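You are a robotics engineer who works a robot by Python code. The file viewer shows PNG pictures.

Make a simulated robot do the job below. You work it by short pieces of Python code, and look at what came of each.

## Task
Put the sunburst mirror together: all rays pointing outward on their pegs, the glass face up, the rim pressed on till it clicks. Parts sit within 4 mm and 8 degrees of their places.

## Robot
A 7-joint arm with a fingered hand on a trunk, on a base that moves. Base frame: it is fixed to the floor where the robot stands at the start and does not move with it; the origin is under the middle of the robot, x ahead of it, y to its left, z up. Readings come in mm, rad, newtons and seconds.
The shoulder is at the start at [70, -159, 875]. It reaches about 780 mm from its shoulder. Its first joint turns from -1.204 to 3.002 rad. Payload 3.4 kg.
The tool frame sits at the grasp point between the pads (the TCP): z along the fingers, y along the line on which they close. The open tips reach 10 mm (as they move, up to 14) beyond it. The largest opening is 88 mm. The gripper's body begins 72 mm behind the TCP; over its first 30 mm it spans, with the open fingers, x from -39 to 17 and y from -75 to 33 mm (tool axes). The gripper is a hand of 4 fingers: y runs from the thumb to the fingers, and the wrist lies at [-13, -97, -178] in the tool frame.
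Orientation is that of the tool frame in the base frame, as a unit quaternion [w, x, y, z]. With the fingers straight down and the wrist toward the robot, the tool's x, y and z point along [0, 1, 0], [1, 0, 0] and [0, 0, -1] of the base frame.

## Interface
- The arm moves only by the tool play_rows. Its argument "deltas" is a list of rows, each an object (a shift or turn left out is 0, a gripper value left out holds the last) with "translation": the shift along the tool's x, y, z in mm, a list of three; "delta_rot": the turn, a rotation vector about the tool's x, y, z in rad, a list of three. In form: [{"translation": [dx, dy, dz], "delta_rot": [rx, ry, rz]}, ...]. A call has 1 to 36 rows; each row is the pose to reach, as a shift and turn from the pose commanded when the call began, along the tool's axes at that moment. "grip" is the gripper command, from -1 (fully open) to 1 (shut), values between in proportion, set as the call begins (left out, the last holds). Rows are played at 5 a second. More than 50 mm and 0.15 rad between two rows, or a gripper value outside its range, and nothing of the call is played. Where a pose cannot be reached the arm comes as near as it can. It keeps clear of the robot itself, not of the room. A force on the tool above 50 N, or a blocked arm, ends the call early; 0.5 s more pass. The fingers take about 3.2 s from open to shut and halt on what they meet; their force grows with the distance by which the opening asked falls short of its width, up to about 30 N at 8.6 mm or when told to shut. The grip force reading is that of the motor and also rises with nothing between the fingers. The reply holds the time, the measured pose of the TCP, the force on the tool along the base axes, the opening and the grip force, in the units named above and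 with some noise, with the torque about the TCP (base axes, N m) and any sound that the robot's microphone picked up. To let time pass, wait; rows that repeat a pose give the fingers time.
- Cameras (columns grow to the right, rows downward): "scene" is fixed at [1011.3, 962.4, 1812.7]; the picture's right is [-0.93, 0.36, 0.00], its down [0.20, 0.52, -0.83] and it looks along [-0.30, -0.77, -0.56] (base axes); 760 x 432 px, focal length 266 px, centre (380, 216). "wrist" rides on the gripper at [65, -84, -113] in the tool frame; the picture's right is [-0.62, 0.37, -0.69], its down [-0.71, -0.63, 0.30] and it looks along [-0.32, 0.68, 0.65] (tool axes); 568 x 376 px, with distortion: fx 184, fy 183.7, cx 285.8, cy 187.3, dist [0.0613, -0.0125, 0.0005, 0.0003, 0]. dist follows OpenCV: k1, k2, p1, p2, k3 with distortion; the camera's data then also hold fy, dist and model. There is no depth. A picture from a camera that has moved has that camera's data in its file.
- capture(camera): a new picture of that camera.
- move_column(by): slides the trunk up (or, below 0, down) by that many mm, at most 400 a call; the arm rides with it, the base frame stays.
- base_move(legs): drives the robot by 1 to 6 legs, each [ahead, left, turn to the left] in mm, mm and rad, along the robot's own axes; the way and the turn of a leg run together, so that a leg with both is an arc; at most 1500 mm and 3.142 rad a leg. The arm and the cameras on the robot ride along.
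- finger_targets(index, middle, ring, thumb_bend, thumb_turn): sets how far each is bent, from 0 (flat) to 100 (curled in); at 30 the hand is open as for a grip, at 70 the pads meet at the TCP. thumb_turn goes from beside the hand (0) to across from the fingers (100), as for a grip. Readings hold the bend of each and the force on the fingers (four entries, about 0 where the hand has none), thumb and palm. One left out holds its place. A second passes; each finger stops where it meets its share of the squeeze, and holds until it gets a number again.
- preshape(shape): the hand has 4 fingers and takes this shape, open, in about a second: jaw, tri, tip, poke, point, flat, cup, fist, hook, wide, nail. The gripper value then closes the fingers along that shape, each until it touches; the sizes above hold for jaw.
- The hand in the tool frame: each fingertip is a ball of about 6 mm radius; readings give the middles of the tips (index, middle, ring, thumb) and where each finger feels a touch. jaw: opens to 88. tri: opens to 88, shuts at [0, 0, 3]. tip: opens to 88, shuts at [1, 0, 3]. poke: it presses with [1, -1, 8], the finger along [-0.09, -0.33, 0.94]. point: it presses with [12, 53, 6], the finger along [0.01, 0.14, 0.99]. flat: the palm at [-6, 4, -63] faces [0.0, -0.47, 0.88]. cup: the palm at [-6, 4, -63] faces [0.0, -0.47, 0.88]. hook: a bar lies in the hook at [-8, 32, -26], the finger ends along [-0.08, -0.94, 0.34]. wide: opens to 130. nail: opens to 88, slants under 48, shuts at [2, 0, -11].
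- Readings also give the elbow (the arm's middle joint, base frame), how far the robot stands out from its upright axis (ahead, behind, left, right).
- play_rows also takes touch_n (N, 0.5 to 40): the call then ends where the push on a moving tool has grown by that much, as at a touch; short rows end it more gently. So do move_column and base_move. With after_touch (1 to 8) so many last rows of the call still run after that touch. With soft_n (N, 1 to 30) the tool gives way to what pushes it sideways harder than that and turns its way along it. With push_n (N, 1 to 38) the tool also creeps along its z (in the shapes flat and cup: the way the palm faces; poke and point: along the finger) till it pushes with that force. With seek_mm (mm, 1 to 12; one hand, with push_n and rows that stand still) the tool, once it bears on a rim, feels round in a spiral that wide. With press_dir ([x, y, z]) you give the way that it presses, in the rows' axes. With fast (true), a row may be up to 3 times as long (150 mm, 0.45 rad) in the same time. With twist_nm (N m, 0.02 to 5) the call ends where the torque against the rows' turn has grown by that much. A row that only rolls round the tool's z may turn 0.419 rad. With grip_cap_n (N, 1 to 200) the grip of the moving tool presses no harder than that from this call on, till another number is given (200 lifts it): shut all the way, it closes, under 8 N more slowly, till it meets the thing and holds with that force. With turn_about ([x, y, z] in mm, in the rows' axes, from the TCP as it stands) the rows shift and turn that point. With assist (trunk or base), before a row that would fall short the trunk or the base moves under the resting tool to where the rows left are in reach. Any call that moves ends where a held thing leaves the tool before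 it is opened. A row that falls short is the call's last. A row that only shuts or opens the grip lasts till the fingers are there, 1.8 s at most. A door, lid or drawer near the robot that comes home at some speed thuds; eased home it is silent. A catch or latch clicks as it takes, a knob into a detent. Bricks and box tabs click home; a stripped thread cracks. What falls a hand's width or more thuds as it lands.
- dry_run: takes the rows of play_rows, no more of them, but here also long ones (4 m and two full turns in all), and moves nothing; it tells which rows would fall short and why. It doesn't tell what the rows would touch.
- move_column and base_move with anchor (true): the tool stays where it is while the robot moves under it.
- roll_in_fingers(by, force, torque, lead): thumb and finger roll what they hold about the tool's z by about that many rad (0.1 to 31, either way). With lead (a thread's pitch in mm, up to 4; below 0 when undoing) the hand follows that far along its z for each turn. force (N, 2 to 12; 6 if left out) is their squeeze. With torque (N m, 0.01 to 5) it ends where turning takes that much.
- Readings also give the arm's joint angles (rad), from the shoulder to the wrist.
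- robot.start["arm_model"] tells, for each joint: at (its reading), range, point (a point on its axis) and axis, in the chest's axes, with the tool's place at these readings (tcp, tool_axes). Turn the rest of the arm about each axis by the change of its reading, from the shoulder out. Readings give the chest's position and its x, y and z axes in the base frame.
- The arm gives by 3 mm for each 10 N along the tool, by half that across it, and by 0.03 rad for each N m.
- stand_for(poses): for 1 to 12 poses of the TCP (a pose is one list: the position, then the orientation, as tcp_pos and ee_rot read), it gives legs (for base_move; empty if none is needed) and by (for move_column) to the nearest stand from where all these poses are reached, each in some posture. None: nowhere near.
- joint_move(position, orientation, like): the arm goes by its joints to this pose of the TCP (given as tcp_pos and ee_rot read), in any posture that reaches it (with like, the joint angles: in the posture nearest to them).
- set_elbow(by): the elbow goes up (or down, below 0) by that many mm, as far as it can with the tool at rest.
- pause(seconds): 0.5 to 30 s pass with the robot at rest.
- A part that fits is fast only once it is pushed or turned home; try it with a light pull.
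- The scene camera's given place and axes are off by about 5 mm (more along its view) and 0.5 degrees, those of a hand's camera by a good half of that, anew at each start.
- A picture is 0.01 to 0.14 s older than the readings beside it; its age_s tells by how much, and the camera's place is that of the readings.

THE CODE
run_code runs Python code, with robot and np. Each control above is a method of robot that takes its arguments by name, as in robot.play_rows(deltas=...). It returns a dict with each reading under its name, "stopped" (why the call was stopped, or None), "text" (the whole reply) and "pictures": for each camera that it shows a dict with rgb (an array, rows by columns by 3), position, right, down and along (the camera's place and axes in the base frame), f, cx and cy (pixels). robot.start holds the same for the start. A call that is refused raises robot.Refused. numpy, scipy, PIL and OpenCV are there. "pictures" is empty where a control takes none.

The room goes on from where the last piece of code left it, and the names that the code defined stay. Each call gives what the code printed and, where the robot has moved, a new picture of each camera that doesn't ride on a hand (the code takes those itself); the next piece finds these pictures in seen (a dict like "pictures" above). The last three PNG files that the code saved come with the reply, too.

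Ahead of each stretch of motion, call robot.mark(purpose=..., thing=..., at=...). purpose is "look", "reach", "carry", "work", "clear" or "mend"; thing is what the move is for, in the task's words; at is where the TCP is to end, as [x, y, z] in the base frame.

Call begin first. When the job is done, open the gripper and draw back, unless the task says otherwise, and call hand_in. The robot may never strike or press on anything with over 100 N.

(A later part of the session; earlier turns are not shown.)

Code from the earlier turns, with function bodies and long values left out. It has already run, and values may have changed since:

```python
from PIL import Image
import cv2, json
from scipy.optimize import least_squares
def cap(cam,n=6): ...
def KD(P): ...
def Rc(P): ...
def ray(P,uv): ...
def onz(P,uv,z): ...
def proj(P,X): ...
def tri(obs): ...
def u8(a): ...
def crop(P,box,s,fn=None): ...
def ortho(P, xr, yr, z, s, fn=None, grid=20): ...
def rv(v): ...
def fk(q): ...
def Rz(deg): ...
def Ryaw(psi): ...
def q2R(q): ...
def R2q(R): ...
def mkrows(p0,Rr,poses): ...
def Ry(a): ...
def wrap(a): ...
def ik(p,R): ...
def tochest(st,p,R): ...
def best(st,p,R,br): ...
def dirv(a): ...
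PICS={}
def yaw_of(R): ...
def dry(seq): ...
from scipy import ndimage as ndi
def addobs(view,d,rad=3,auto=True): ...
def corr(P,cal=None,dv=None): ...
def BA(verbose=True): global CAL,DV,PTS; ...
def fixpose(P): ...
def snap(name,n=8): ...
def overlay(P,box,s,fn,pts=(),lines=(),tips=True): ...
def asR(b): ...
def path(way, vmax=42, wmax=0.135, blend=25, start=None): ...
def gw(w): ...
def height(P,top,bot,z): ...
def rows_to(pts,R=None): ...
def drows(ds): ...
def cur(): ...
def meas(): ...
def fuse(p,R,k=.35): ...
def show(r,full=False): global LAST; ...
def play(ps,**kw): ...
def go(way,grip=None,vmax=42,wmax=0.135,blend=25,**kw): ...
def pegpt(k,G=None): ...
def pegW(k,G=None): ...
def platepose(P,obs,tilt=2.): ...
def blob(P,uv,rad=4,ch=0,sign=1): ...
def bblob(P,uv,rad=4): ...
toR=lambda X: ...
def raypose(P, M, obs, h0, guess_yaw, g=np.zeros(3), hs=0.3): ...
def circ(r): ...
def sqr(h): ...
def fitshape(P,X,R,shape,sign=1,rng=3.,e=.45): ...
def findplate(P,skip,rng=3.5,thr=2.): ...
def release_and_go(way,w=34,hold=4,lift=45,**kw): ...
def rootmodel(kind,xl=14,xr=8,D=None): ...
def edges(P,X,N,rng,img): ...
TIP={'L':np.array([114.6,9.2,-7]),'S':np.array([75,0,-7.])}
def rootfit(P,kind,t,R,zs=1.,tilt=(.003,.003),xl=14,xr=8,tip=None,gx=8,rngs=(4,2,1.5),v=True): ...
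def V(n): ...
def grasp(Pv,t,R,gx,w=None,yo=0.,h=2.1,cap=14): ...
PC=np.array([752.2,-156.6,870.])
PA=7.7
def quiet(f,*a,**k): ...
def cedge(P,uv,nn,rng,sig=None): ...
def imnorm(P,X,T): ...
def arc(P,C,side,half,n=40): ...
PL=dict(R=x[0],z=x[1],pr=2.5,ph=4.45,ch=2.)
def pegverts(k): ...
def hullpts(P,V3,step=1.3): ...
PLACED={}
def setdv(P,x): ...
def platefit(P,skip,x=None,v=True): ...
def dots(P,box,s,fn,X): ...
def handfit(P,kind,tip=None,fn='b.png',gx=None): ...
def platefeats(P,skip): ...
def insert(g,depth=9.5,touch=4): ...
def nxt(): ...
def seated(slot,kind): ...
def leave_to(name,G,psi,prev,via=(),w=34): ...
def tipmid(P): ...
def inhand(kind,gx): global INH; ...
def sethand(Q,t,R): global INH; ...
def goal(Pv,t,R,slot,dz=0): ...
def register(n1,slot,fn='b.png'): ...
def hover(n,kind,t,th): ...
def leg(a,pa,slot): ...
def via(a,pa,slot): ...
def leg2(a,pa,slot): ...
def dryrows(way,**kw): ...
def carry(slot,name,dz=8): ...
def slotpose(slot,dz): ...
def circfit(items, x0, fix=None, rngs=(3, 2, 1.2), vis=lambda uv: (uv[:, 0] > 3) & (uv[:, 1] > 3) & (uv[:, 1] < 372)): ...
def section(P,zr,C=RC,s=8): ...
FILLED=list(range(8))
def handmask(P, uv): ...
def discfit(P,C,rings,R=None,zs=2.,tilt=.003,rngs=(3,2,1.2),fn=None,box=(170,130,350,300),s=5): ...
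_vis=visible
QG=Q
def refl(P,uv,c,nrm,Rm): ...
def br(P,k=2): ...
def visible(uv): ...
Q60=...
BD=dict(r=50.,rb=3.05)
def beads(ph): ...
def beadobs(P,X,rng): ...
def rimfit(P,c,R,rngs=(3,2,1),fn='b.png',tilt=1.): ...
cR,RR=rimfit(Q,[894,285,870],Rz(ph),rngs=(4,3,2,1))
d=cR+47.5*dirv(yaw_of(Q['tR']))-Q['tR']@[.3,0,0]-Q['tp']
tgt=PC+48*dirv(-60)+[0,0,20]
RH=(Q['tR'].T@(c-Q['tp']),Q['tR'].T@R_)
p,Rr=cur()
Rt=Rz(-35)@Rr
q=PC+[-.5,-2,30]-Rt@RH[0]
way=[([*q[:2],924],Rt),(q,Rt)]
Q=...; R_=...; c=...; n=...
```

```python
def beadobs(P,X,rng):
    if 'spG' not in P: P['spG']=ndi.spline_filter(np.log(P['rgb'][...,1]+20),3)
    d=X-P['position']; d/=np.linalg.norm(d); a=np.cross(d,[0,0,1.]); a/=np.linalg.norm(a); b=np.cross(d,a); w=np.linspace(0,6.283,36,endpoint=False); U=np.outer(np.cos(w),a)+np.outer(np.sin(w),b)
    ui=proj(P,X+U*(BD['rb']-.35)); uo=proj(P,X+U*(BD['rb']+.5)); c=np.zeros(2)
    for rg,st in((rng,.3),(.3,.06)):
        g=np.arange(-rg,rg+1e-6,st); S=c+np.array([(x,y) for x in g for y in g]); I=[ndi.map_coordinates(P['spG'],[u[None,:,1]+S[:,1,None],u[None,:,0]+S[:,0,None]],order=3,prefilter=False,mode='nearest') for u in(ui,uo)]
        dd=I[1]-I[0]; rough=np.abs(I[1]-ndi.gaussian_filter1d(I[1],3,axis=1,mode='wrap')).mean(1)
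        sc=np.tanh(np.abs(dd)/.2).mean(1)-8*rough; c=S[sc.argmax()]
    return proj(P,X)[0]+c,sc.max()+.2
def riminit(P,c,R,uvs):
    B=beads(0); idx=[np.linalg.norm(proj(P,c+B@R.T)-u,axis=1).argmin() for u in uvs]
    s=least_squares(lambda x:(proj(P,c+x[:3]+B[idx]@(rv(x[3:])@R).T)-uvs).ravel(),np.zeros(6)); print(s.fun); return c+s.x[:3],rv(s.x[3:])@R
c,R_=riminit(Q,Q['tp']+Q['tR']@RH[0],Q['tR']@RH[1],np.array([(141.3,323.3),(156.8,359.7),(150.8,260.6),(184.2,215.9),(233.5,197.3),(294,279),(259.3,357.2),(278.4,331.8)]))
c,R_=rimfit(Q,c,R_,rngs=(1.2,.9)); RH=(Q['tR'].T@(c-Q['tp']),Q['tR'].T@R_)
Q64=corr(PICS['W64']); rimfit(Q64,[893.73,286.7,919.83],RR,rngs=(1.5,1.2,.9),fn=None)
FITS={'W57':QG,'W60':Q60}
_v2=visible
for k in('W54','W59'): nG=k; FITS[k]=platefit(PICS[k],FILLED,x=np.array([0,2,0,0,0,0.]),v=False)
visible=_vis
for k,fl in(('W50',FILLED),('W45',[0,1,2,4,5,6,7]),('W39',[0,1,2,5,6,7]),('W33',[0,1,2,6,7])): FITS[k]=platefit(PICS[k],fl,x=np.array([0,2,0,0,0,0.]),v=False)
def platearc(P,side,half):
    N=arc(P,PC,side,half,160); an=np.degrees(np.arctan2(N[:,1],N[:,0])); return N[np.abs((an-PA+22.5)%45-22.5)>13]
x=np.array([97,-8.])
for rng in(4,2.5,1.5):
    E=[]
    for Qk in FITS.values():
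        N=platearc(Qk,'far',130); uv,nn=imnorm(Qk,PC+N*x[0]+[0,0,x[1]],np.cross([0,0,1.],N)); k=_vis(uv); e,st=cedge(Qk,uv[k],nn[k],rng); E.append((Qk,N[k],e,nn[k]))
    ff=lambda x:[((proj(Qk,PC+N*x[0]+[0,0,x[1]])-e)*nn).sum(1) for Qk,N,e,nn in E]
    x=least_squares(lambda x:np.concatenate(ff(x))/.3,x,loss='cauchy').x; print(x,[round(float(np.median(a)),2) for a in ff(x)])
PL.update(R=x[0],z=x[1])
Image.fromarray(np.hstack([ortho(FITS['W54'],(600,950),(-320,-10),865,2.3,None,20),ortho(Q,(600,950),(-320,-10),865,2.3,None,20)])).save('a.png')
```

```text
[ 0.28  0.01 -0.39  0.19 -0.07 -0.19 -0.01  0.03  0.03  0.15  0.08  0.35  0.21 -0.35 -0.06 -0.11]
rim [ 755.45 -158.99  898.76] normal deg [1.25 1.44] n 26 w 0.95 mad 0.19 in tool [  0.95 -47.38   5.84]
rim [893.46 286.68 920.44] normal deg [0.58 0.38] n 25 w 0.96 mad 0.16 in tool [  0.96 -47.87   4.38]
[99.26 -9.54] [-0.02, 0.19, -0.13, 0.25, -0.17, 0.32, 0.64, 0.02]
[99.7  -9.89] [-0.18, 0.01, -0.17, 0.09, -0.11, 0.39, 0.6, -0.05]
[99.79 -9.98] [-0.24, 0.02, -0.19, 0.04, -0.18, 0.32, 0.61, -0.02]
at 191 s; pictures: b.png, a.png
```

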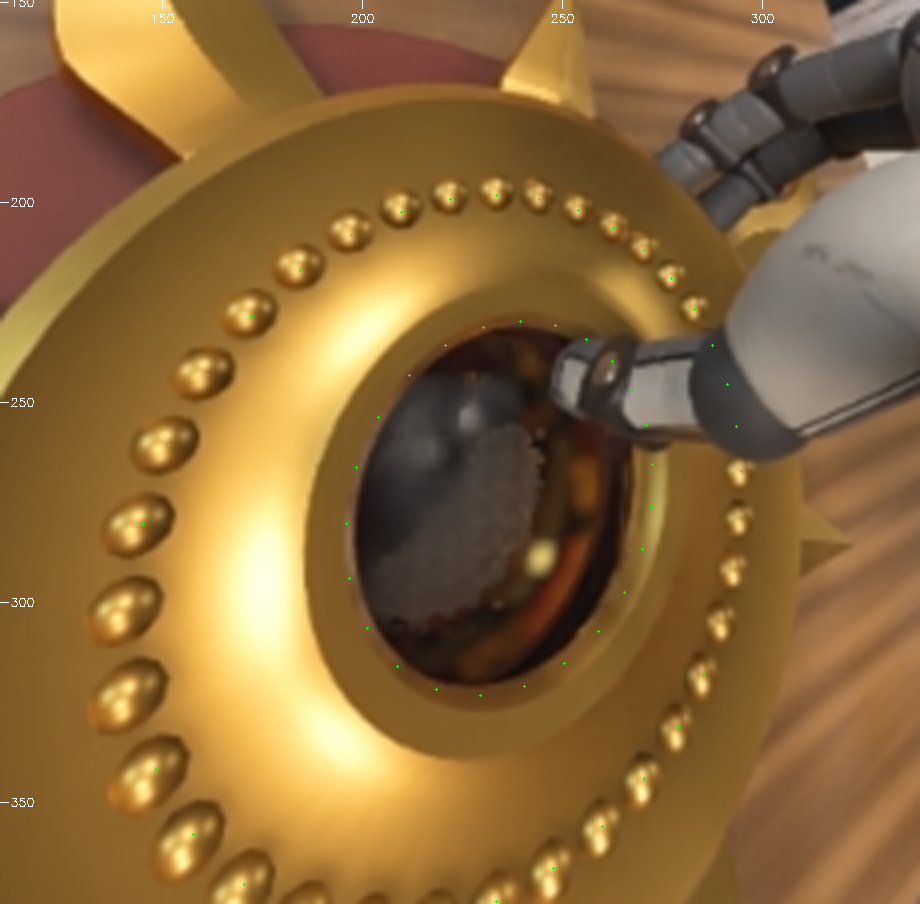

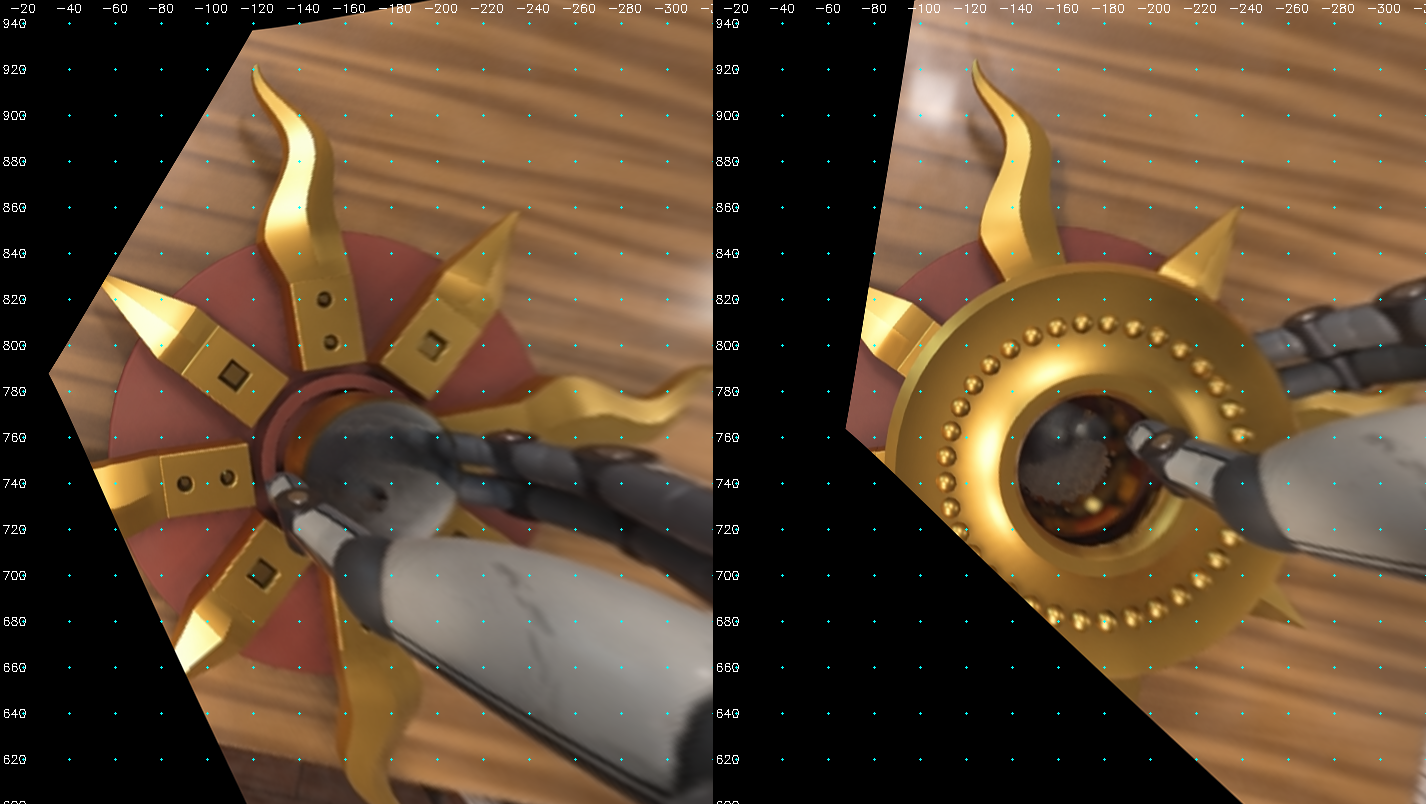

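```python
for rb in(3.2,3.35):
    BD['rb']=rb; c2,R2=rimfit(Q,c,R_,rngs=(1.8,1.2,.9)); rimfit(Q64,[893.73,286.7,919.83],RR,rngs=(1.5,1.2,.9),fn=None)
cm,Rm_=riminit(Q,c,R_,np.array([(141.3,323.3),(156.8,359.7),(150.8,260.6),(184.2,215.9),(233.5,197.3),(294,279),(259.3,357.2),(278.4,331.8)])); print('manual',cm,np.degrees(Rm_[:2,2]))
def tipW(s): return PLACED[s][0]+PLACED[s][1]@TIP['LS'[s%2]]
tiles=[]
for s_ in(0,7,5):
    row=[]
    for k,Qk in list(FITS.items())+[('now',Q)]:
        u=proj(Qk,tipW(s_))[0]
        if not(12<u[0]<556 and 12<u[1]<364): row.append(np.zeros((160,160,3),np.uint8)); continue
        x0,y0=int(u[0])-10,int(u[1])-10; im=crop(Qk,(x0,y0,x0+20,y0+20),8); cv2.circle(im,tuple(int(a) for a in (u-[x0,y0]+.5)*8),2,(0,255,0),-1); cv2.putText(im,k,(110,150),0,.5,(255,255,255),1); row.append(im); print(s_,k,u,end='; ')
    tiles.append(np.hstack(row))
Image.fromarray(np.vstack(tiles)).save('a.png')
```

```text
rim [ 755.43 -159.    898.77] normal deg [1.2  1.37] n 26 w 0.91 mad 0.14 in tool [  0.93 -47.38   5.83]
rim [893.55 286.62 920.3 ] normal deg [0.41 0.3 ] n 25 w 0.95 mad 0.15 in tool [  0.95 -47.76   4.52]
rim [ 755.62 -158.54  899.3 ] normal deg [0.69 1.21] n 26 w 0.86 mad 0.26 in tool [  1.32 -47.7    5.31]
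rim [893.58 286.53 920.04] normal deg [0.42 0.3 ] n 25 w 0.92 mad 0.15 in tool [  0.88 -47.68   4.78]
[ 0.28  0.01 -0.39  0.19 -0.07 -0.19 -0.01  0.03  0.03  0.15  0.08  0.35  0.21 -0.35 -0.06 -0.11]
manual [ 755.87 -158.26  899.91] [0.62 0.5 ]
0 W57 [32.24 53.35]; 0 W60 [165.56  61.55]; 0 W54 [30.96 28.09]; 0 W59 [178.24  36.34]; 0 W33 [301.86 182.81]; 0 now [80.22 58.81]; 7 W57 [228.08 108.47]; 7 W60 [270.56 134.01]; 7 W54 [237.81  98.37]; 7 W59 [286.31 122.77]; 7 W45 [189.18  43.2 ]; 7 W39 [264.72 110.08]; 7 W33 [280.2 265.5]; 7 now [251.04 144.42]; 5 W57 [318.96 214.68]; 5 W60 [324.42 256.  ]; 5 W54 [330.33 211.58]; 5 W59 [344.45 253.76]; 5 W50 [268.34 109.23]; 5 W45 [301.41 181.79]; 5 W39 [298.79 261.86]; 5 now [321.62 288.07];
at 191 s; pictures: b.png, a.png
```

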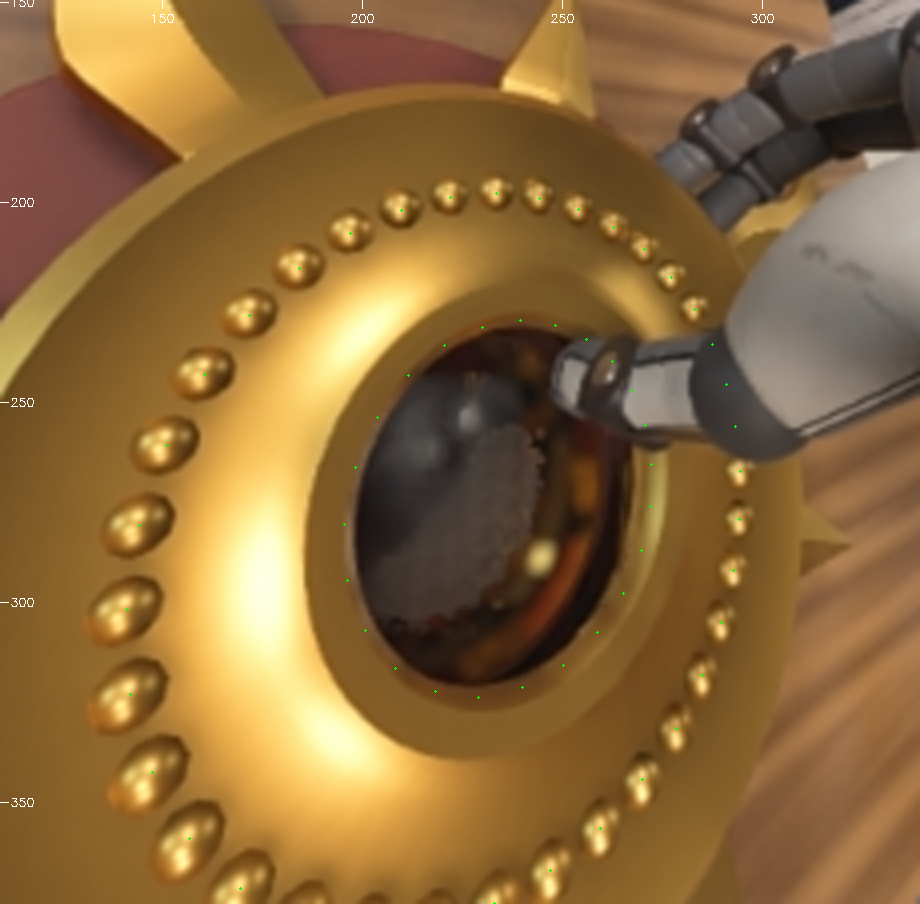

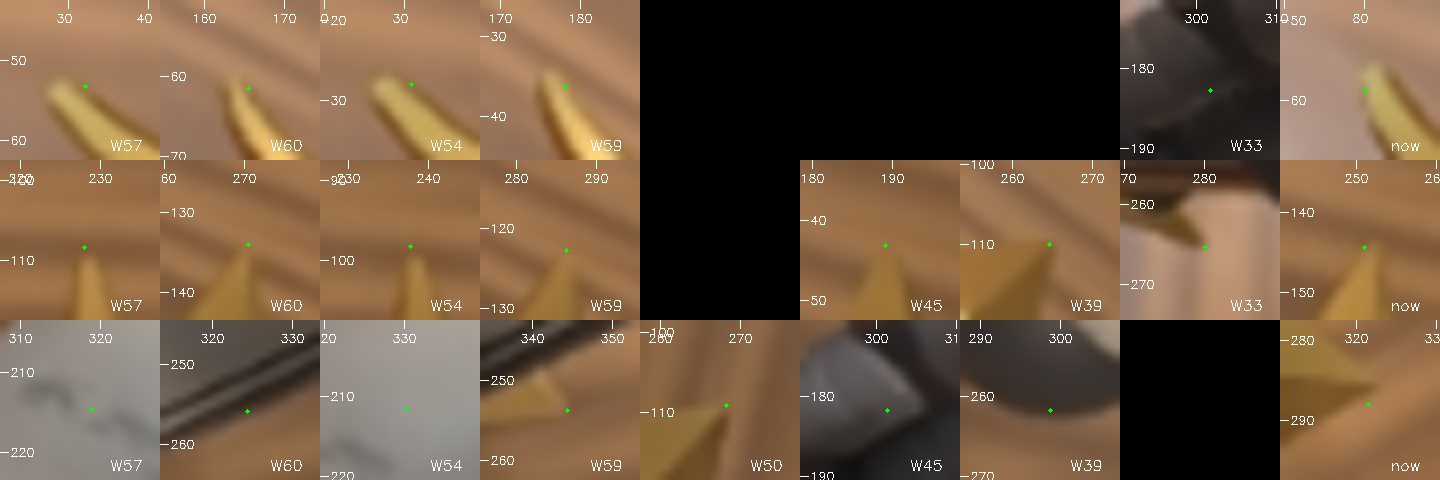

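```python
T0,e=tri([(FITS[k],u) for k,u in{'W57':(28.5,53.2),'W60':(163.7,60.6),'W54':(27,27.9),'W59':(176.3,34.6)}.items()]); print(T0,np.ravel(e))
T7,e=tri([(FITS[k],u) for k,u in{'W57':(228.6,109.7),'W60':(270.5,134.7),'W54':(238.4,99.7),'W59':(286.5,123.5),'W39':(264.9,110.2),'W33':(280,265.5)}.items()]); print(T7,np.ravel(e))
T5,e=tri([(FITS[k],u) for k,u in{'W59':(344.5,254.3),'W50':(268.2,109.8)}.items()]); print(T5,np.ravel(e))
def outerfit(P,pts,rimc,rimR,x=None):
    cedge(P,np.array([[9.,9]]),np.array([[1.,0]]),1)
    fp=lambda x:np.r_[np.concatenate([(proj(corr(P,None,x),X)[0]-u)/.35 for X,u in pts]) if pts else [],x[3:5]/2,x[:3]/3,x[5]/8]
    x=least_squares(fp,np.zeros(6)).x if pts else x
    N0=np.array([dirv(a) for a in range(0,360,5)]); poly=proj(corr(P),rimc+(N0*73.5-[0,0,4])@rimR.T).astype(np.float32)
    for rng in(2.5,1.5,1.2):
        Qx=setdv(P,x); N=platearc(Qx,'far',150); X=[PC+N*PL['R']+[0,0,PL['z']]]; T=[np.cross([0,0,1.],N)]; g=[0]*len(N)
        t1,R1=PLACED[1]
        for j,sy in enumerate((-1,1)):
            L=np.array([[a,13*sy,0] for a in np.arange(8,18.6,.7)]); X.append(t1+L@R1.T); T.append(np.tile(R1[:,0],(len(L),1))); g+=[1+j]*len(L)
        X=np.vstack(X);T=np.vstack(T);g=np.array(g); uv,nn=imnorm(Qx,X,T)
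        k=(uv[:,0]>5)&(uv[:,1]<370)&(uv[:,0]<262)&np.array([cv2.pointPolygonTest(poly,(float(a),float(b)),False)<0 for a,b in uv]); X,uv,nn,g=X[k],uv[k],nn[k],g[k]; e,st=cedge(P,uv,nn,rng)
        s=least_squares(lambda x:np.r_[fp(x),((proj(corr(P,None,x),X)-e)*nn).sum(1)/.7],x,loss='soft_l1'); x=s.x
    Qx=setdv(P,x); r=((proj(Qx,X)-e)*nn).sum(1); print('dv',x,'pts',fp(x)[:-6]*.35,'edges',[(int((g==k).sum()),round(float(np.median(r[g==k])),2)) for k in np.unique(g)]); Qx['X']=X; return Qx
t1,R1=PLACED[1]
ct=Q['tR'].T@((cm+c2)/2-Q['tp']); RH=(ct,Q['tR'].T@Rm_); print(ct)
Qo=outerfit(PICS[n],[(T0,(81.2,55.6)),(T7,(252.3,144)),(T5,(322.2,285.8)),(t1+R1@[19,-13,0],(98.5,229.8)),(t1+R1@[19,13,0],(65.5,283))],cm,Rm_)
print('rim minus hub',Qo['tp']+Qo['tR']@ct-PC)
N72=np.array([dirv(a) for a in range(0,361,5)])
B=dict(Qo); B['rgb']=255*(Qo['rgb']/255)**.5
dots(B,(185,215,285,335),8,'a.png',np.vstack([PC+[0,0,8.5]+N72*29,PC+[0,0,1.2]+N72*36]))
```

```text
[ 922.25 -120.91  864.62] [ 0.02  0.2  -0.03 -0.09 -0.12 -0.26  0.07  0.14]
[ 859.7  -237.85  862.69] [ 0.02 -0.35  0.21 -0.05 -0.02 -0.4   0.02 -0.08 -0.23  0.36 -0.43 -0.28]
[ 673.57 -267.1   861.79] [-0.26 -0.06  0.21 -0.13]
[  1.5  -47.77   5.01]
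dv [-0.47  3.74 -0.61 -2.4   3.58 -5.39] pts [ 0.05  0.63  0.71 -0.43  0.17 -0.95 -0.09 -0.8  -1.37  0.21] edges [(14, 0.11), (2, -0.19), (2, -0.21)]
rim minus hub [ 2.33  1.85 29.26]
at 191 s; pictures: a.png
```

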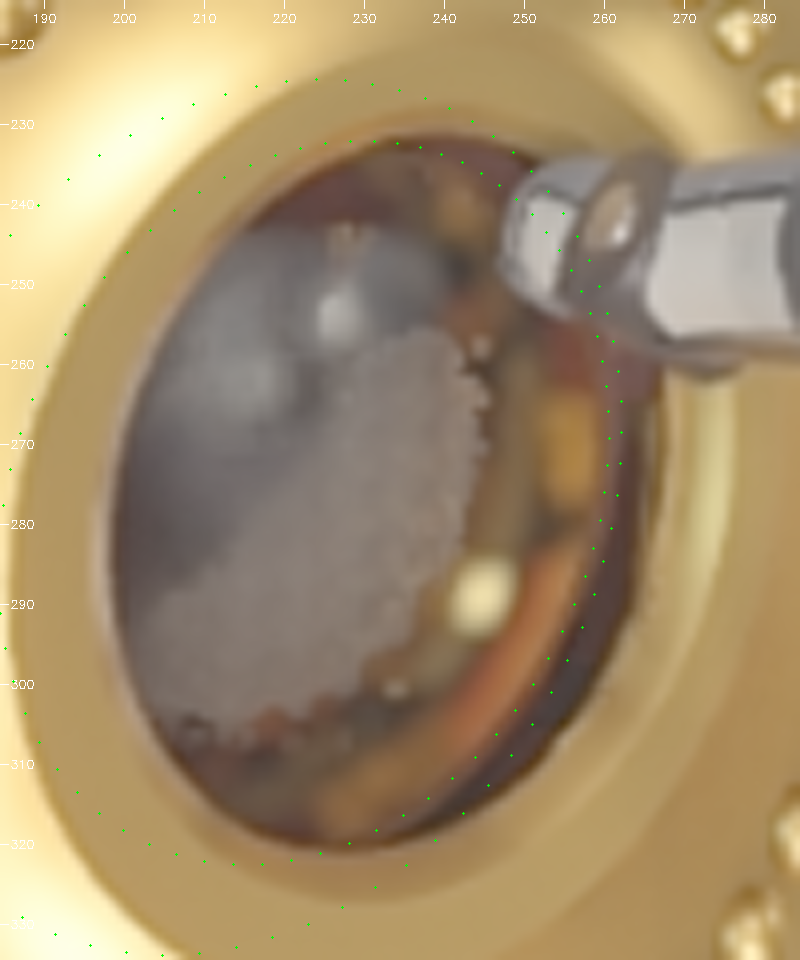

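```python
p,Rr=cur(); go([(p+[-2.0,-1.4,-8.5],Rr)],vmax=8)
n0=n; n=nxt(); Q=corr(PICS[n])
def track(Pa,Pb,ua,X,h=6):
    ub=np.array(ua)+proj(corr(Pb),X)[0]-proj(corr(Pa),X)[0]
    A=cv2.getRectSubPix(Pa['rgb'].astype(np.float32),(2*h+1,2*h+1),tuple(map(float,ua))); A=A-A.mean((0,1)); c=ub
    for rg,st in((5,.5),(.5,.1)):
        g=np.arange(-rg,rg+1e-6,st); S=c+np.array([(a,b) for a in g for b in g]); Bi=Pb['rgb'].astype(np.float32)
        def sc(u):
            Bq=cv2.getRectSubPix(Bi,(2*h+1,2*h+1),tuple(map(float,u))); Bq=Bq-Bq.mean((0,1)); return (A*Bq).sum()/np.sqrt((A*A).sum()*(Bq*Bq).sum())
        v=[sc(u) for u in S]; c=S[np.argmax(v)]
    print(c,'%.3f'%max(v),end='; '); return c
REF=[(T0,(81.2,55.6)),(T7,(252.3,144)),(T5,(322.2,285.8)),(t1+R1@[19,-13,0],(98.5,229.8)),(t1+R1@[19,13,0],(65.5,283))]; REFN=n0
pts=[(X,track(PICS[n0],PICS[n],u,X)) for X,u in REF]
c2,R2=rimfit(Q,Q['tp']+Q['tR']@RH[0],Q['tR']@RH[1],rngs=(1.8,1.2,.9))
Qo=outerfit(PICS[n],pts,c2,R2); print('rim minus hub',Qo['tp']+Qo['tR']@ct-PC,Qo['tp']+Qo['tR']@Q['tR'].T@(c2-Q['tp'])-PC)
def gam(P): B=dict(P); B['rgb']=255*(P['rgb']/255)**.5; return B
dots(gam(Qo),(185,215,285,335),8,'a.png',np.vstack([PC+[0,0,8.5]+N72*27.5]))
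```

```text
{'t': 192.4, 'tcp_pos': [774.6, -201.7, 894.1], 'wrist_force': [0.6, -0.8, -0.3], 'ft_torque': [-0.06, 0.01, -0.02], 'width': 34.2, 'grasp_force': 18.5, 'finger forces': [8.7, 8.9, 0.1, 0.0, 17.6, 0.0], 'touch': [[6.8, 19.7, 2.7], [-8.0, 21.1, 3.2], None, [0.7, -23.5, 2.6]], 'joint angles': [2.457, 0.908, -0.237, 1.522, 1.433, 0.384, -1.696]}
est [ 775.7  -201.9   894.45] yaw -60.2 innov [-1.7   0.31 -0.53] [ 0.04  1.32 -0.87]
W66
[74.75 40.78] 0.957; [254.36 138.65] 0.981; [326.9  284.93] 0.991; [ 91.83 223.99] 0.997; [ 55.6  280.86] 0.993; rim [ 752.02 -159.31  890.71] normal deg [0.16 0.85] n 25 w 0.88 mad 0.27 in tool [  1.49 -47.86   5.09]
dv [ 0.42  2.7  -0.44 -1.78  2.87 -4.39] pts [-0.02  0.19  1.03 -0.7   0.19 -0.58 -0.03 -0.68 -1.86  0.28] edges [(14, 0.2), (7, -0.1), (7, -0.1)]
rim minus hub [-0.32 -0.14 20.56] [-0.37 -0.06 20.49]
at 192 s; pictures: scene, b.png, a.png
```

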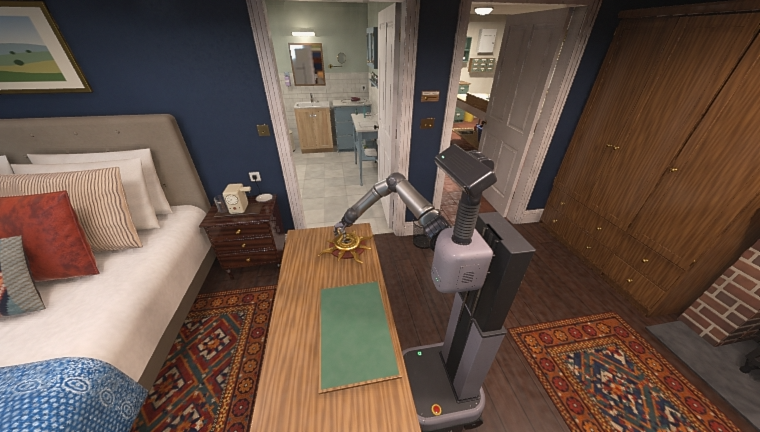

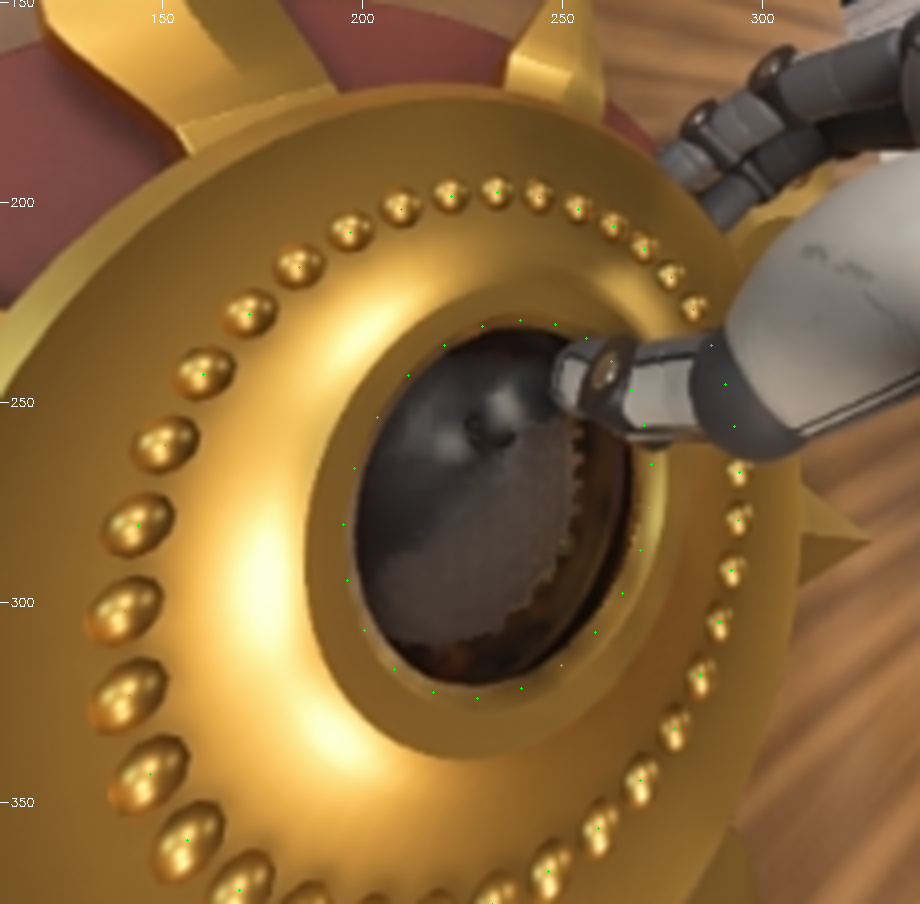

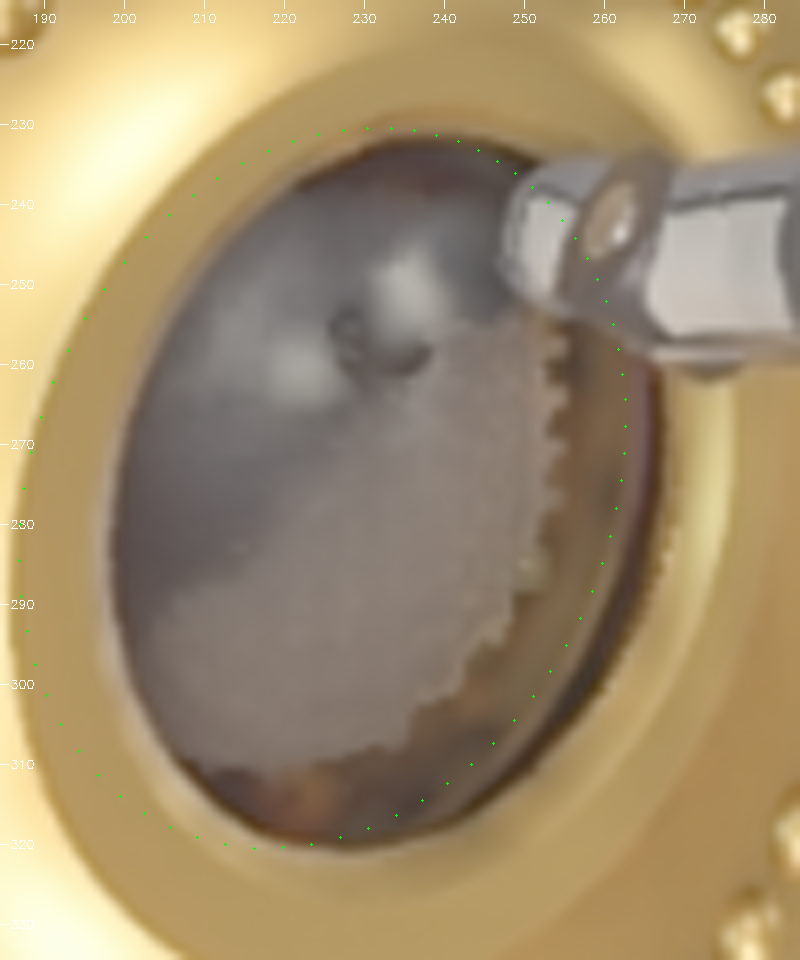

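```python
def rimstate(c0=None,R0_=None,rngs=(2.5,1.8,1.2,.9)):
    global n,Q,Qo,c2,R2
    n=nxt(); Q=corr(PICS[n])
    pts=[(X,track(PICS[REFN],PICS[n],u,X)) for X,u in REF]
    c2,R2=rimfit(Q,Q['tp']+Q['tR']@RH[0] if c0 is None else c0,Q['tR']@RH[1] if R0_ is None else R0_,rngs=rngs)
    Qo=outerfit(PICS[n],pts,c2,R2); print('rim minus hub',Qo['tp']+Qo['tR']@Q['tR'].T@(c2-Q['tp'])-PC)
    dots(gam(Qo),(185,215,295,335),8,'a.png',np.vstack([PC+[0,0,8.5]+N72*27.5]))
p,Rr=cur(); play([(p+[.4,.6,-z],Rr) for z in(1,2,3,4,5,6,7)],touch_n=2); rimstate()
```

```text
{'stopped': "stopped in row 6: the force on the tool changed by as much as was asked; the commanded pose now lies on the row's line, as far along as the tool got", 't': 194.1, 'tcp_pos': [774.4, -201.6, 891.1], 'wrist_force': [0.7, -0.3, -0.7], 'ft_torque': [-0.03, -0.03, 0.0], 'width': 34.2, 'grasp_force': 17.7, 'finger forces': [8.8, 8.8, 0.0, 0.0, 18.6, 0.1], 'touch': [[7.4, 20.1, 3.1], [-7.1, 20.9, 3.1], None, [0.5, -23.3, 2.4]], 'joint angles': [2.447, 0.909, -0.234, 1.52, 1.422, 0.38, -1.686]}
est [ 775.51 -201.41  891.1 ] yaw -60.2 innov [-1.7 -0.3  0. ] [ 1.96  1.3  -0.53]
W67
[75.1  36.22] 0.949; [255.82 137.11] 0.976; [329.14 284.46] 0.986; [ 92.66 221.73] 0.999; [ 55.6  279.38] 0.992; rim [ 751.77 -159.62  887.16] normal deg [1.01 0.98] n 26 w 0.88 mad 0.16 in tool [  1.24 -47.5    5.73]
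dv [-0.03  2.93 -0.51 -1.69  2.27 -4.15] pts [-0.03  0.09  1.35 -0.98  0.19 -0.56 -0.05 -0.66 -1.66  0.28] edges [(16, 0.26), (8, -0.09), (8, -0.1)]
rim minus hub [-0.97 -0.13 16.84]
at 194 s; pictures: scene, b.png, a.png
```

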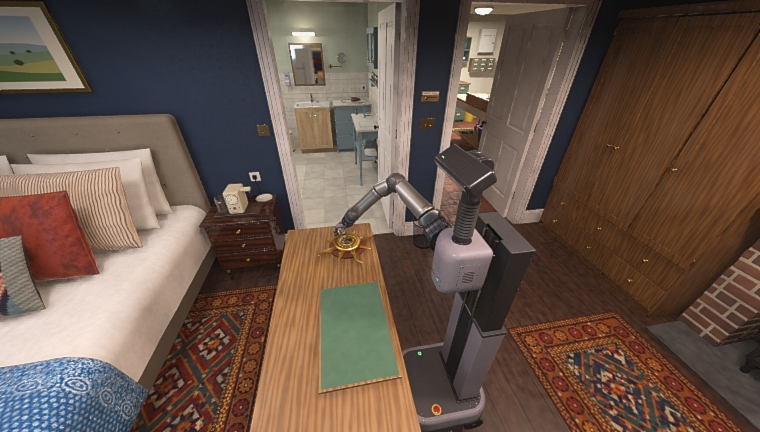

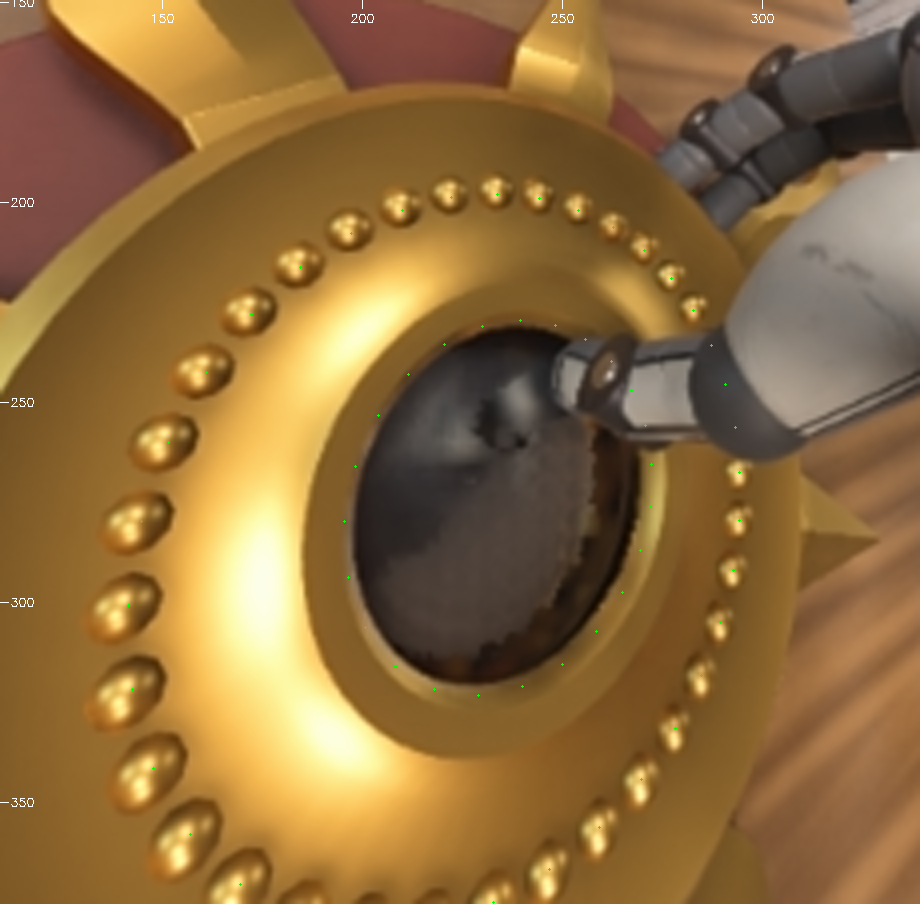

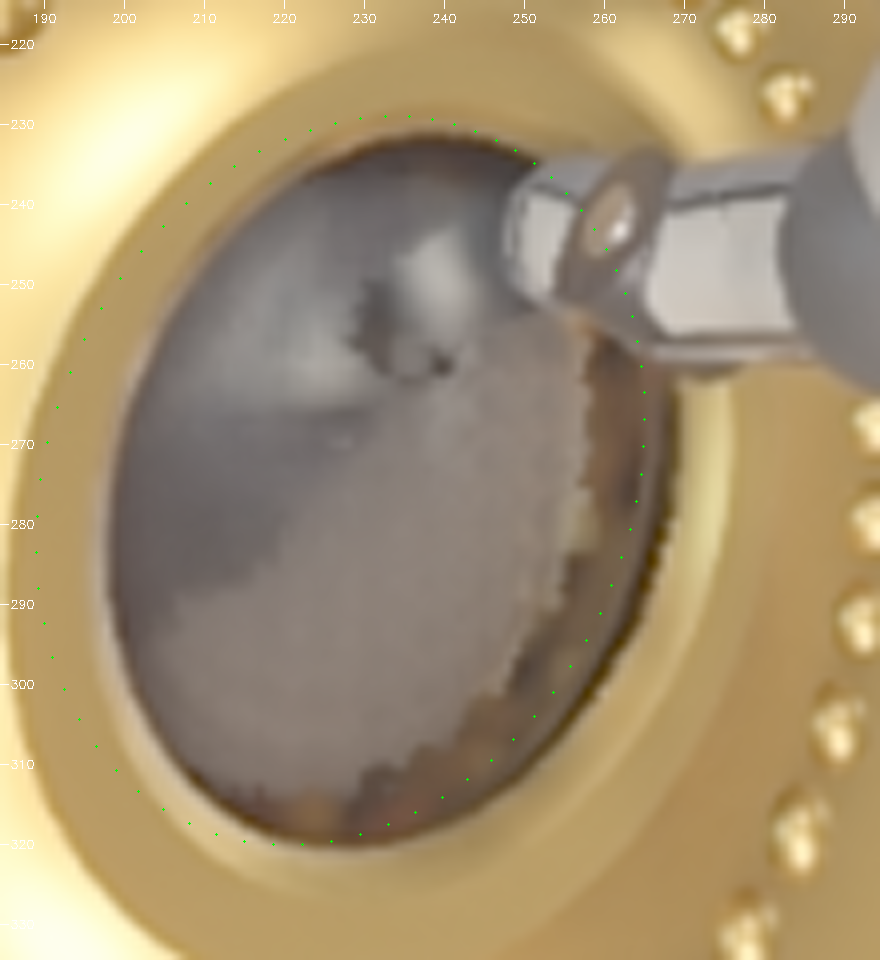

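```python
cprev,Rprev=c2.copy(),R2.copy()
p,Rr=cur(); robot.mark(purpose='clear',thing='rim',at=(p+[0,0,20]).tolist())
play([(p+[.7,0,.3],Rr)]*5+[(p+[.7,0,7],Rr),(p+[.7,0,18],Rr)],grip=gw(50))
n=nxt(); Q=corr(PICS[n]); crop(br(Q,1.3),(0,60,400,376),3,'c.png'); dots(Q,(100,170,310,376),5,'a.png',PC+[-.5,-2.8,10.5]+beads(0)@Rprev.T)
```

```text
{'t': 196.8, 'tcp_pos': [774.1, -201.9, 908.0], 'wrist_force': [0.2, 0.1, -0.5], 'ft_torque': [0.02, -0.01, 0.01], 'width': 51.4, 'grasp_force': 0.0, 'finger forces': [0.1, 0.0, 0.1, 0.0, 0.0, 0.0], 'joint angles': [2.52, 0.902, -0.262, 1.536, 1.491, 0.405, -1.766]}
est [ 775.47 -201.58  908.72] yaw -60.2 innov [-2.11 -0.49 -1.1 ] [-0.75  0.23  1.63]
W68
at 197 s; pictures: scene, c.png, a.png
```

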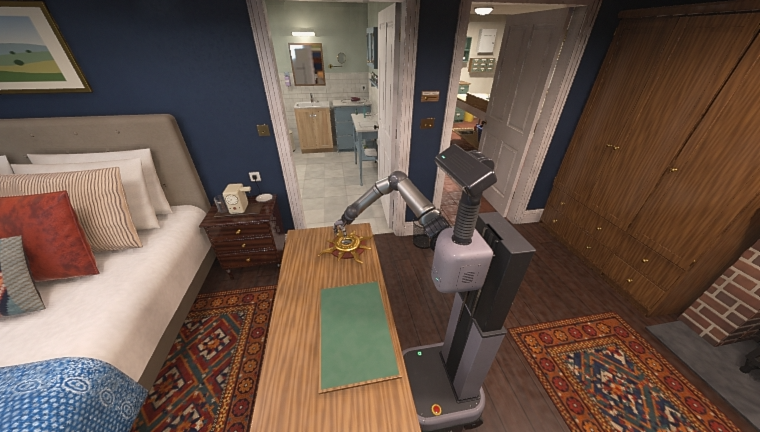

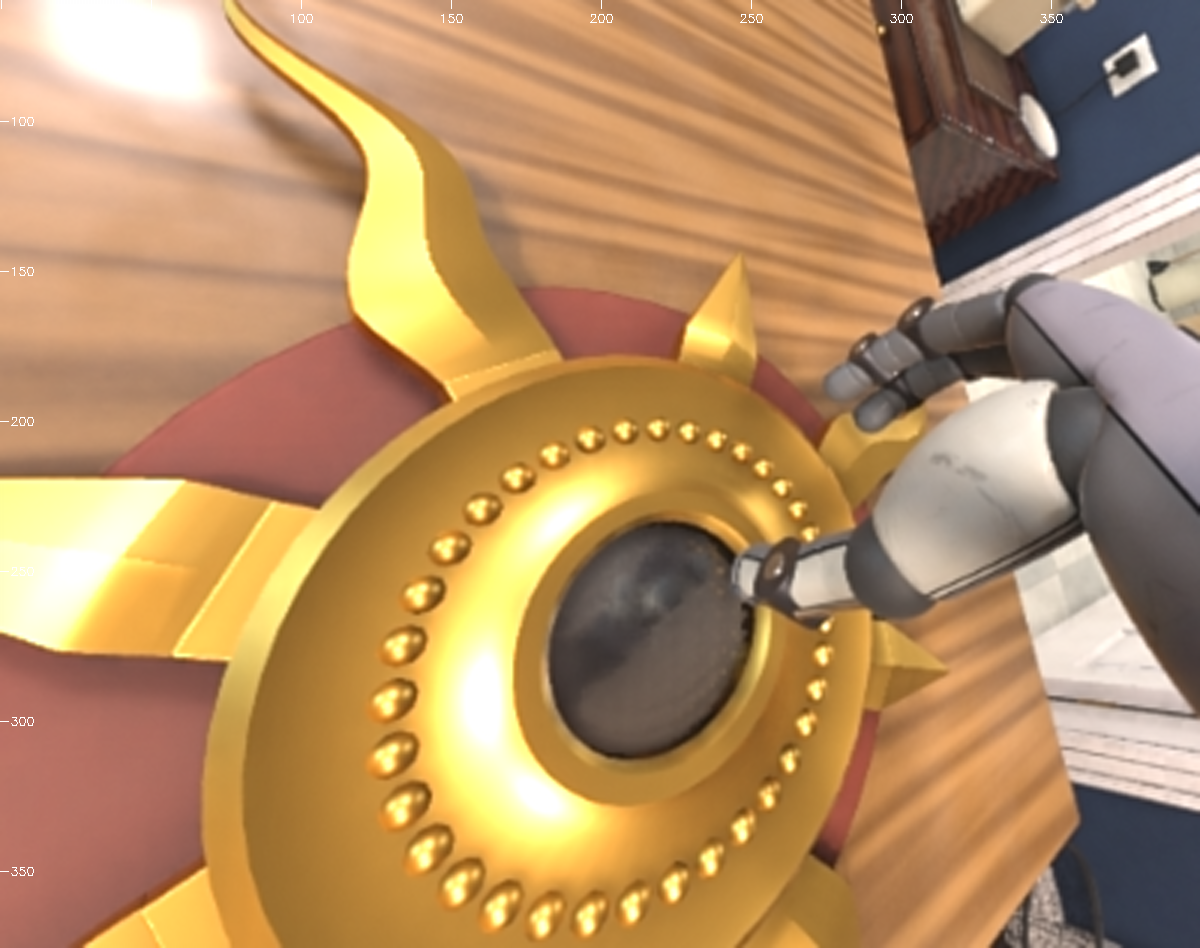

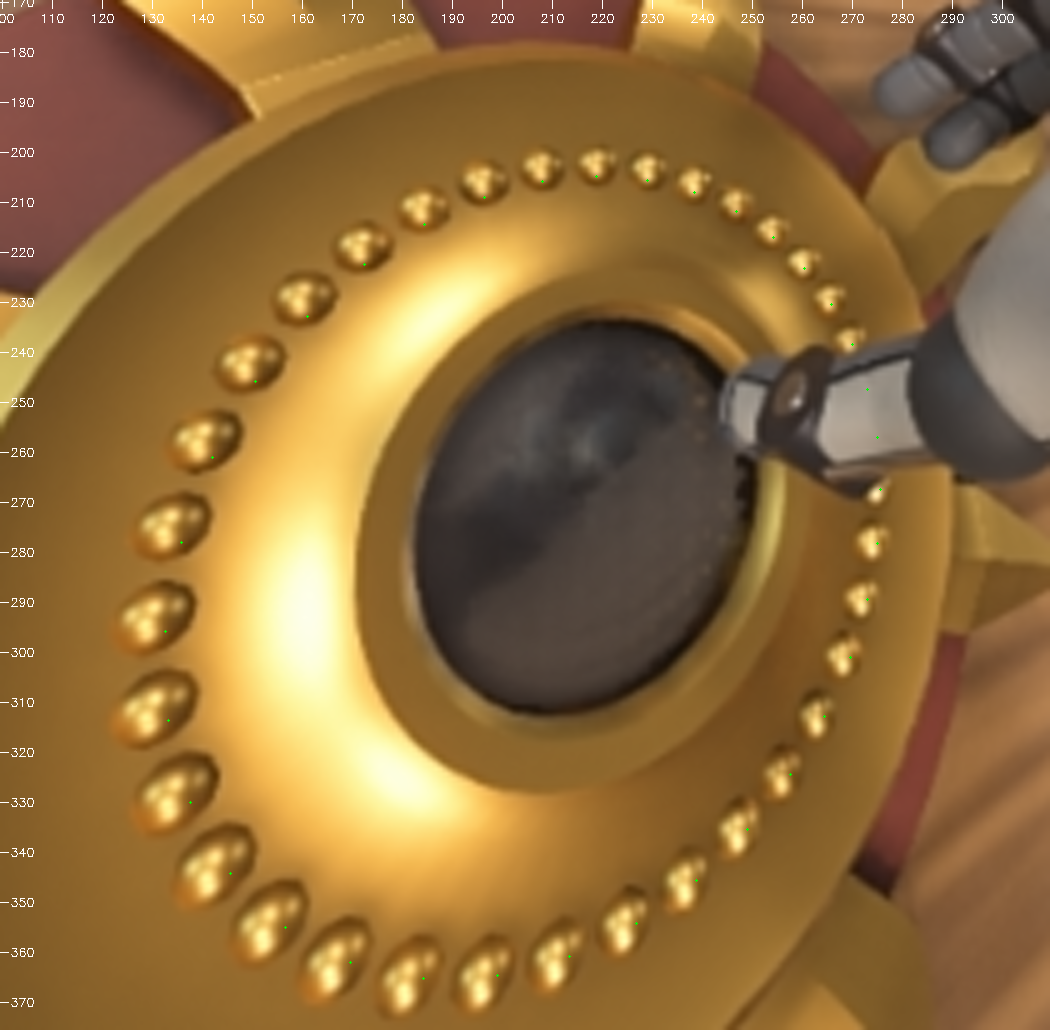

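```python
cm,Rm_=riminit(Q,PC+[-.5,-2.8,10.5],Rprev,np.array([(130.6,311.3),(142.8,342.9),(140.7,257.7),(172.2,218.9),(219,202.4),(274.1,278),(236.7,346),(256.1,324.2),(181.6,364.6),(254,215.4),(210.6,360.8)]))
c2,R2=rimfit(Q,cm,Rm_,rngs=(1.2,.9))
pts=[(X,track(PICS[REFN],PICS[n],u,X)) for X,u in REF]
Qo=outerfit(PICS[n],pts,c2,R2)
for cc,RR_ in((cm,Rm_),(c2,R2)): print('rim minus hub',Qo['tp']+Qo['tR']@Q['tR'].T@(cc-Q['tp'])-PC,np.degrees((Qo['tR']@Q['tR'].T@RR_)[:2,2]))
```

```text
[ 0.03 -0.08 -0.24 -0.09 -0.18 -0.09  0.05  0.13  0.21  0.18 -0.06 -0.13  0.09 -0.49 -0.1   0.06 -0.21  0.36  0.15  0.3   0.43 -0.06]
rim [ 753.14 -158.84  881.54] normal deg [0.46 0.39] n 32 w 0.92 mad 0.23 in tool [  3.37 -46.8   28.14]
[74.93 57.12] 0.955; [246.33 143.59] 0.988; [316.07 283.54] 0.981; [ 90.2  226.82] 0.998; [ 57.5 278.1] 0.989; dv [ 0.2   2.61  0.76 -3.08  2.88 -5.66] pts [ 0.03  0.41  1.06 -0.32  0.13 -0.66 -0.18 -0.67 -1.89  0.24] edges [(18, 0.15), (7, -0.1), (7, -0.1)]
rim minus hub [ 0.53  0.47 13.39] [0.35 0.1 ]
rim minus hub [ 0.4   0.13 12.58] [0.63 0.56]
at 197 s; pictures: b.png
```

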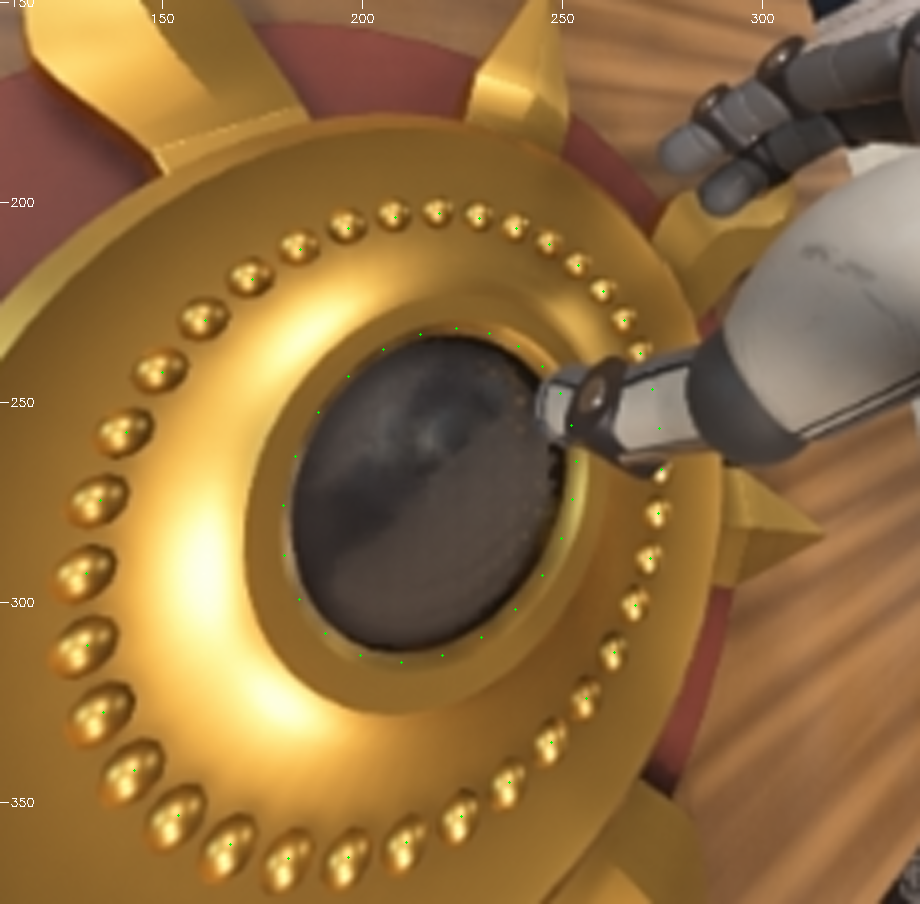

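```python
p,Rr=cur(); Rt=Ryaw(-60); q=p+(PC+[0,0,29]-Rt@[0,1.3,0]-Qo['tp']); print(q)
robot.mark(purpose='reach',thing='rim',at=(q-[0,0,5]).tolist())
go([([*q[:2],906],Rt),(q,Rt)],grip=gw(71),vmax=16,blend=5)
p,Rr=cur(); robot.mark(purpose='work',thing='rim',at=(p-[0,0,8]).tolist())
r=play([(p,Rr)]*6,push_n=22); print(r['text'])
n=nxt(); Q=corr(PICS[n]); overlay(br(Q,1.3),(100,70,380,340),4,'a.png')
```

```text
[ 753.63 -157.49  898.61]
{'t': 198.4, 'tcp_pos': [750.4, -157.8, 898.2], 'wrist_force': [-1.0, -0.3, -0.7], 'ft_torque': [0.0, 0.0, -0.01], 'width': 73.4, 'grasp_force': 0.1, 'finger forces': [0.0, 0.0, 0.0, 0.0, 0.1, 0.0], 'joint angles': [2.665, 0.916, -0.353, 1.803, 1.026, 0.489, -1.309]}
est [ 752.5  -157.6   898.46] yaw -60.0 innov [-3.23 -0.31 -0.41] [ 7.73  2.07 -1.62]
{'t': 199.7, 'tcp_pos': [752.2, -156.5, 894.4], 'wrist_force': [-1.0, -1.4, 22.6], 'mean force': [-0.86, -0.43, 12.86], 'ft_torque': [0.0, 0.07, -0.07], 'width': 71.4, 'grasp_force': 0.0, 'finger forces': [0.1, 11.7, 0.0, 0.0, 10.7, 0.0], 'touch': [None, [-8.1, 42.9, 8.8], None, [2.9, -48.7, 7.8]], 'joint angles': [2.635, 0.946, -0.321, 1.789, 0.969, 0.508, -1.274], 'heard': 'snap'}
est [ 752.39 -157.21  894.4 ] yaw -60.1 innov [-0.3  1.1  0. ] [-15.58  -8.31  -0.98]
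t: 199.7
tcp_pos: [752.2, -156.5, 894.4]
ee_rot: [0.007, 0.966, 0.258, 0.002]
wrist_force: [-1.0, -1.4, 22.6]
mean force: [-0.86, -0.43, 12.86]
ft_torque: [0.0, 0.07, -0.07]
width: 71.4
grasp_force: 0.0
shape: tri
bend: [37.0, 38.0, 95.0, 38.0, 98.0]
finger forces: [0.1, 11.7, 0.0, 0.0, 10.7, 0.0]
fingertips: [[7.8, 42.4, 3.5], [-8.6, 41.1, 2.5], [-20.9, -6.2, -45.8], [-0.2, -43.3, 1.9]]
touch: [-, [-8.1, 42.9, 8.8], -, [2.9, -48.7, 7.8]]
joint angles: [2.635, 0.946, -0.321, 1.789, 0.969, 0.508, -1.274]
elbow: [509.9, -16.0, 1287.4]
joints allow a turn about the tool's z of: [2.443, -2.443]
trunk travel left (down, up): [-787.0, 53.0]
robot x, y, heading: [420.9, 404.4, -0.206]
stands out: [482.0, 255.0, 265.0, 538.0]
chest position: [418.6, 404.7, 1164.6]
chest axes: [[0.9793, -0.2025, 0.0025], [0.2025, 0.9793, -0.0006], [-0.0023, 0.0011, 1.0]]
heard: snap
W69
at 200 s; pictures: scene, a.png
```

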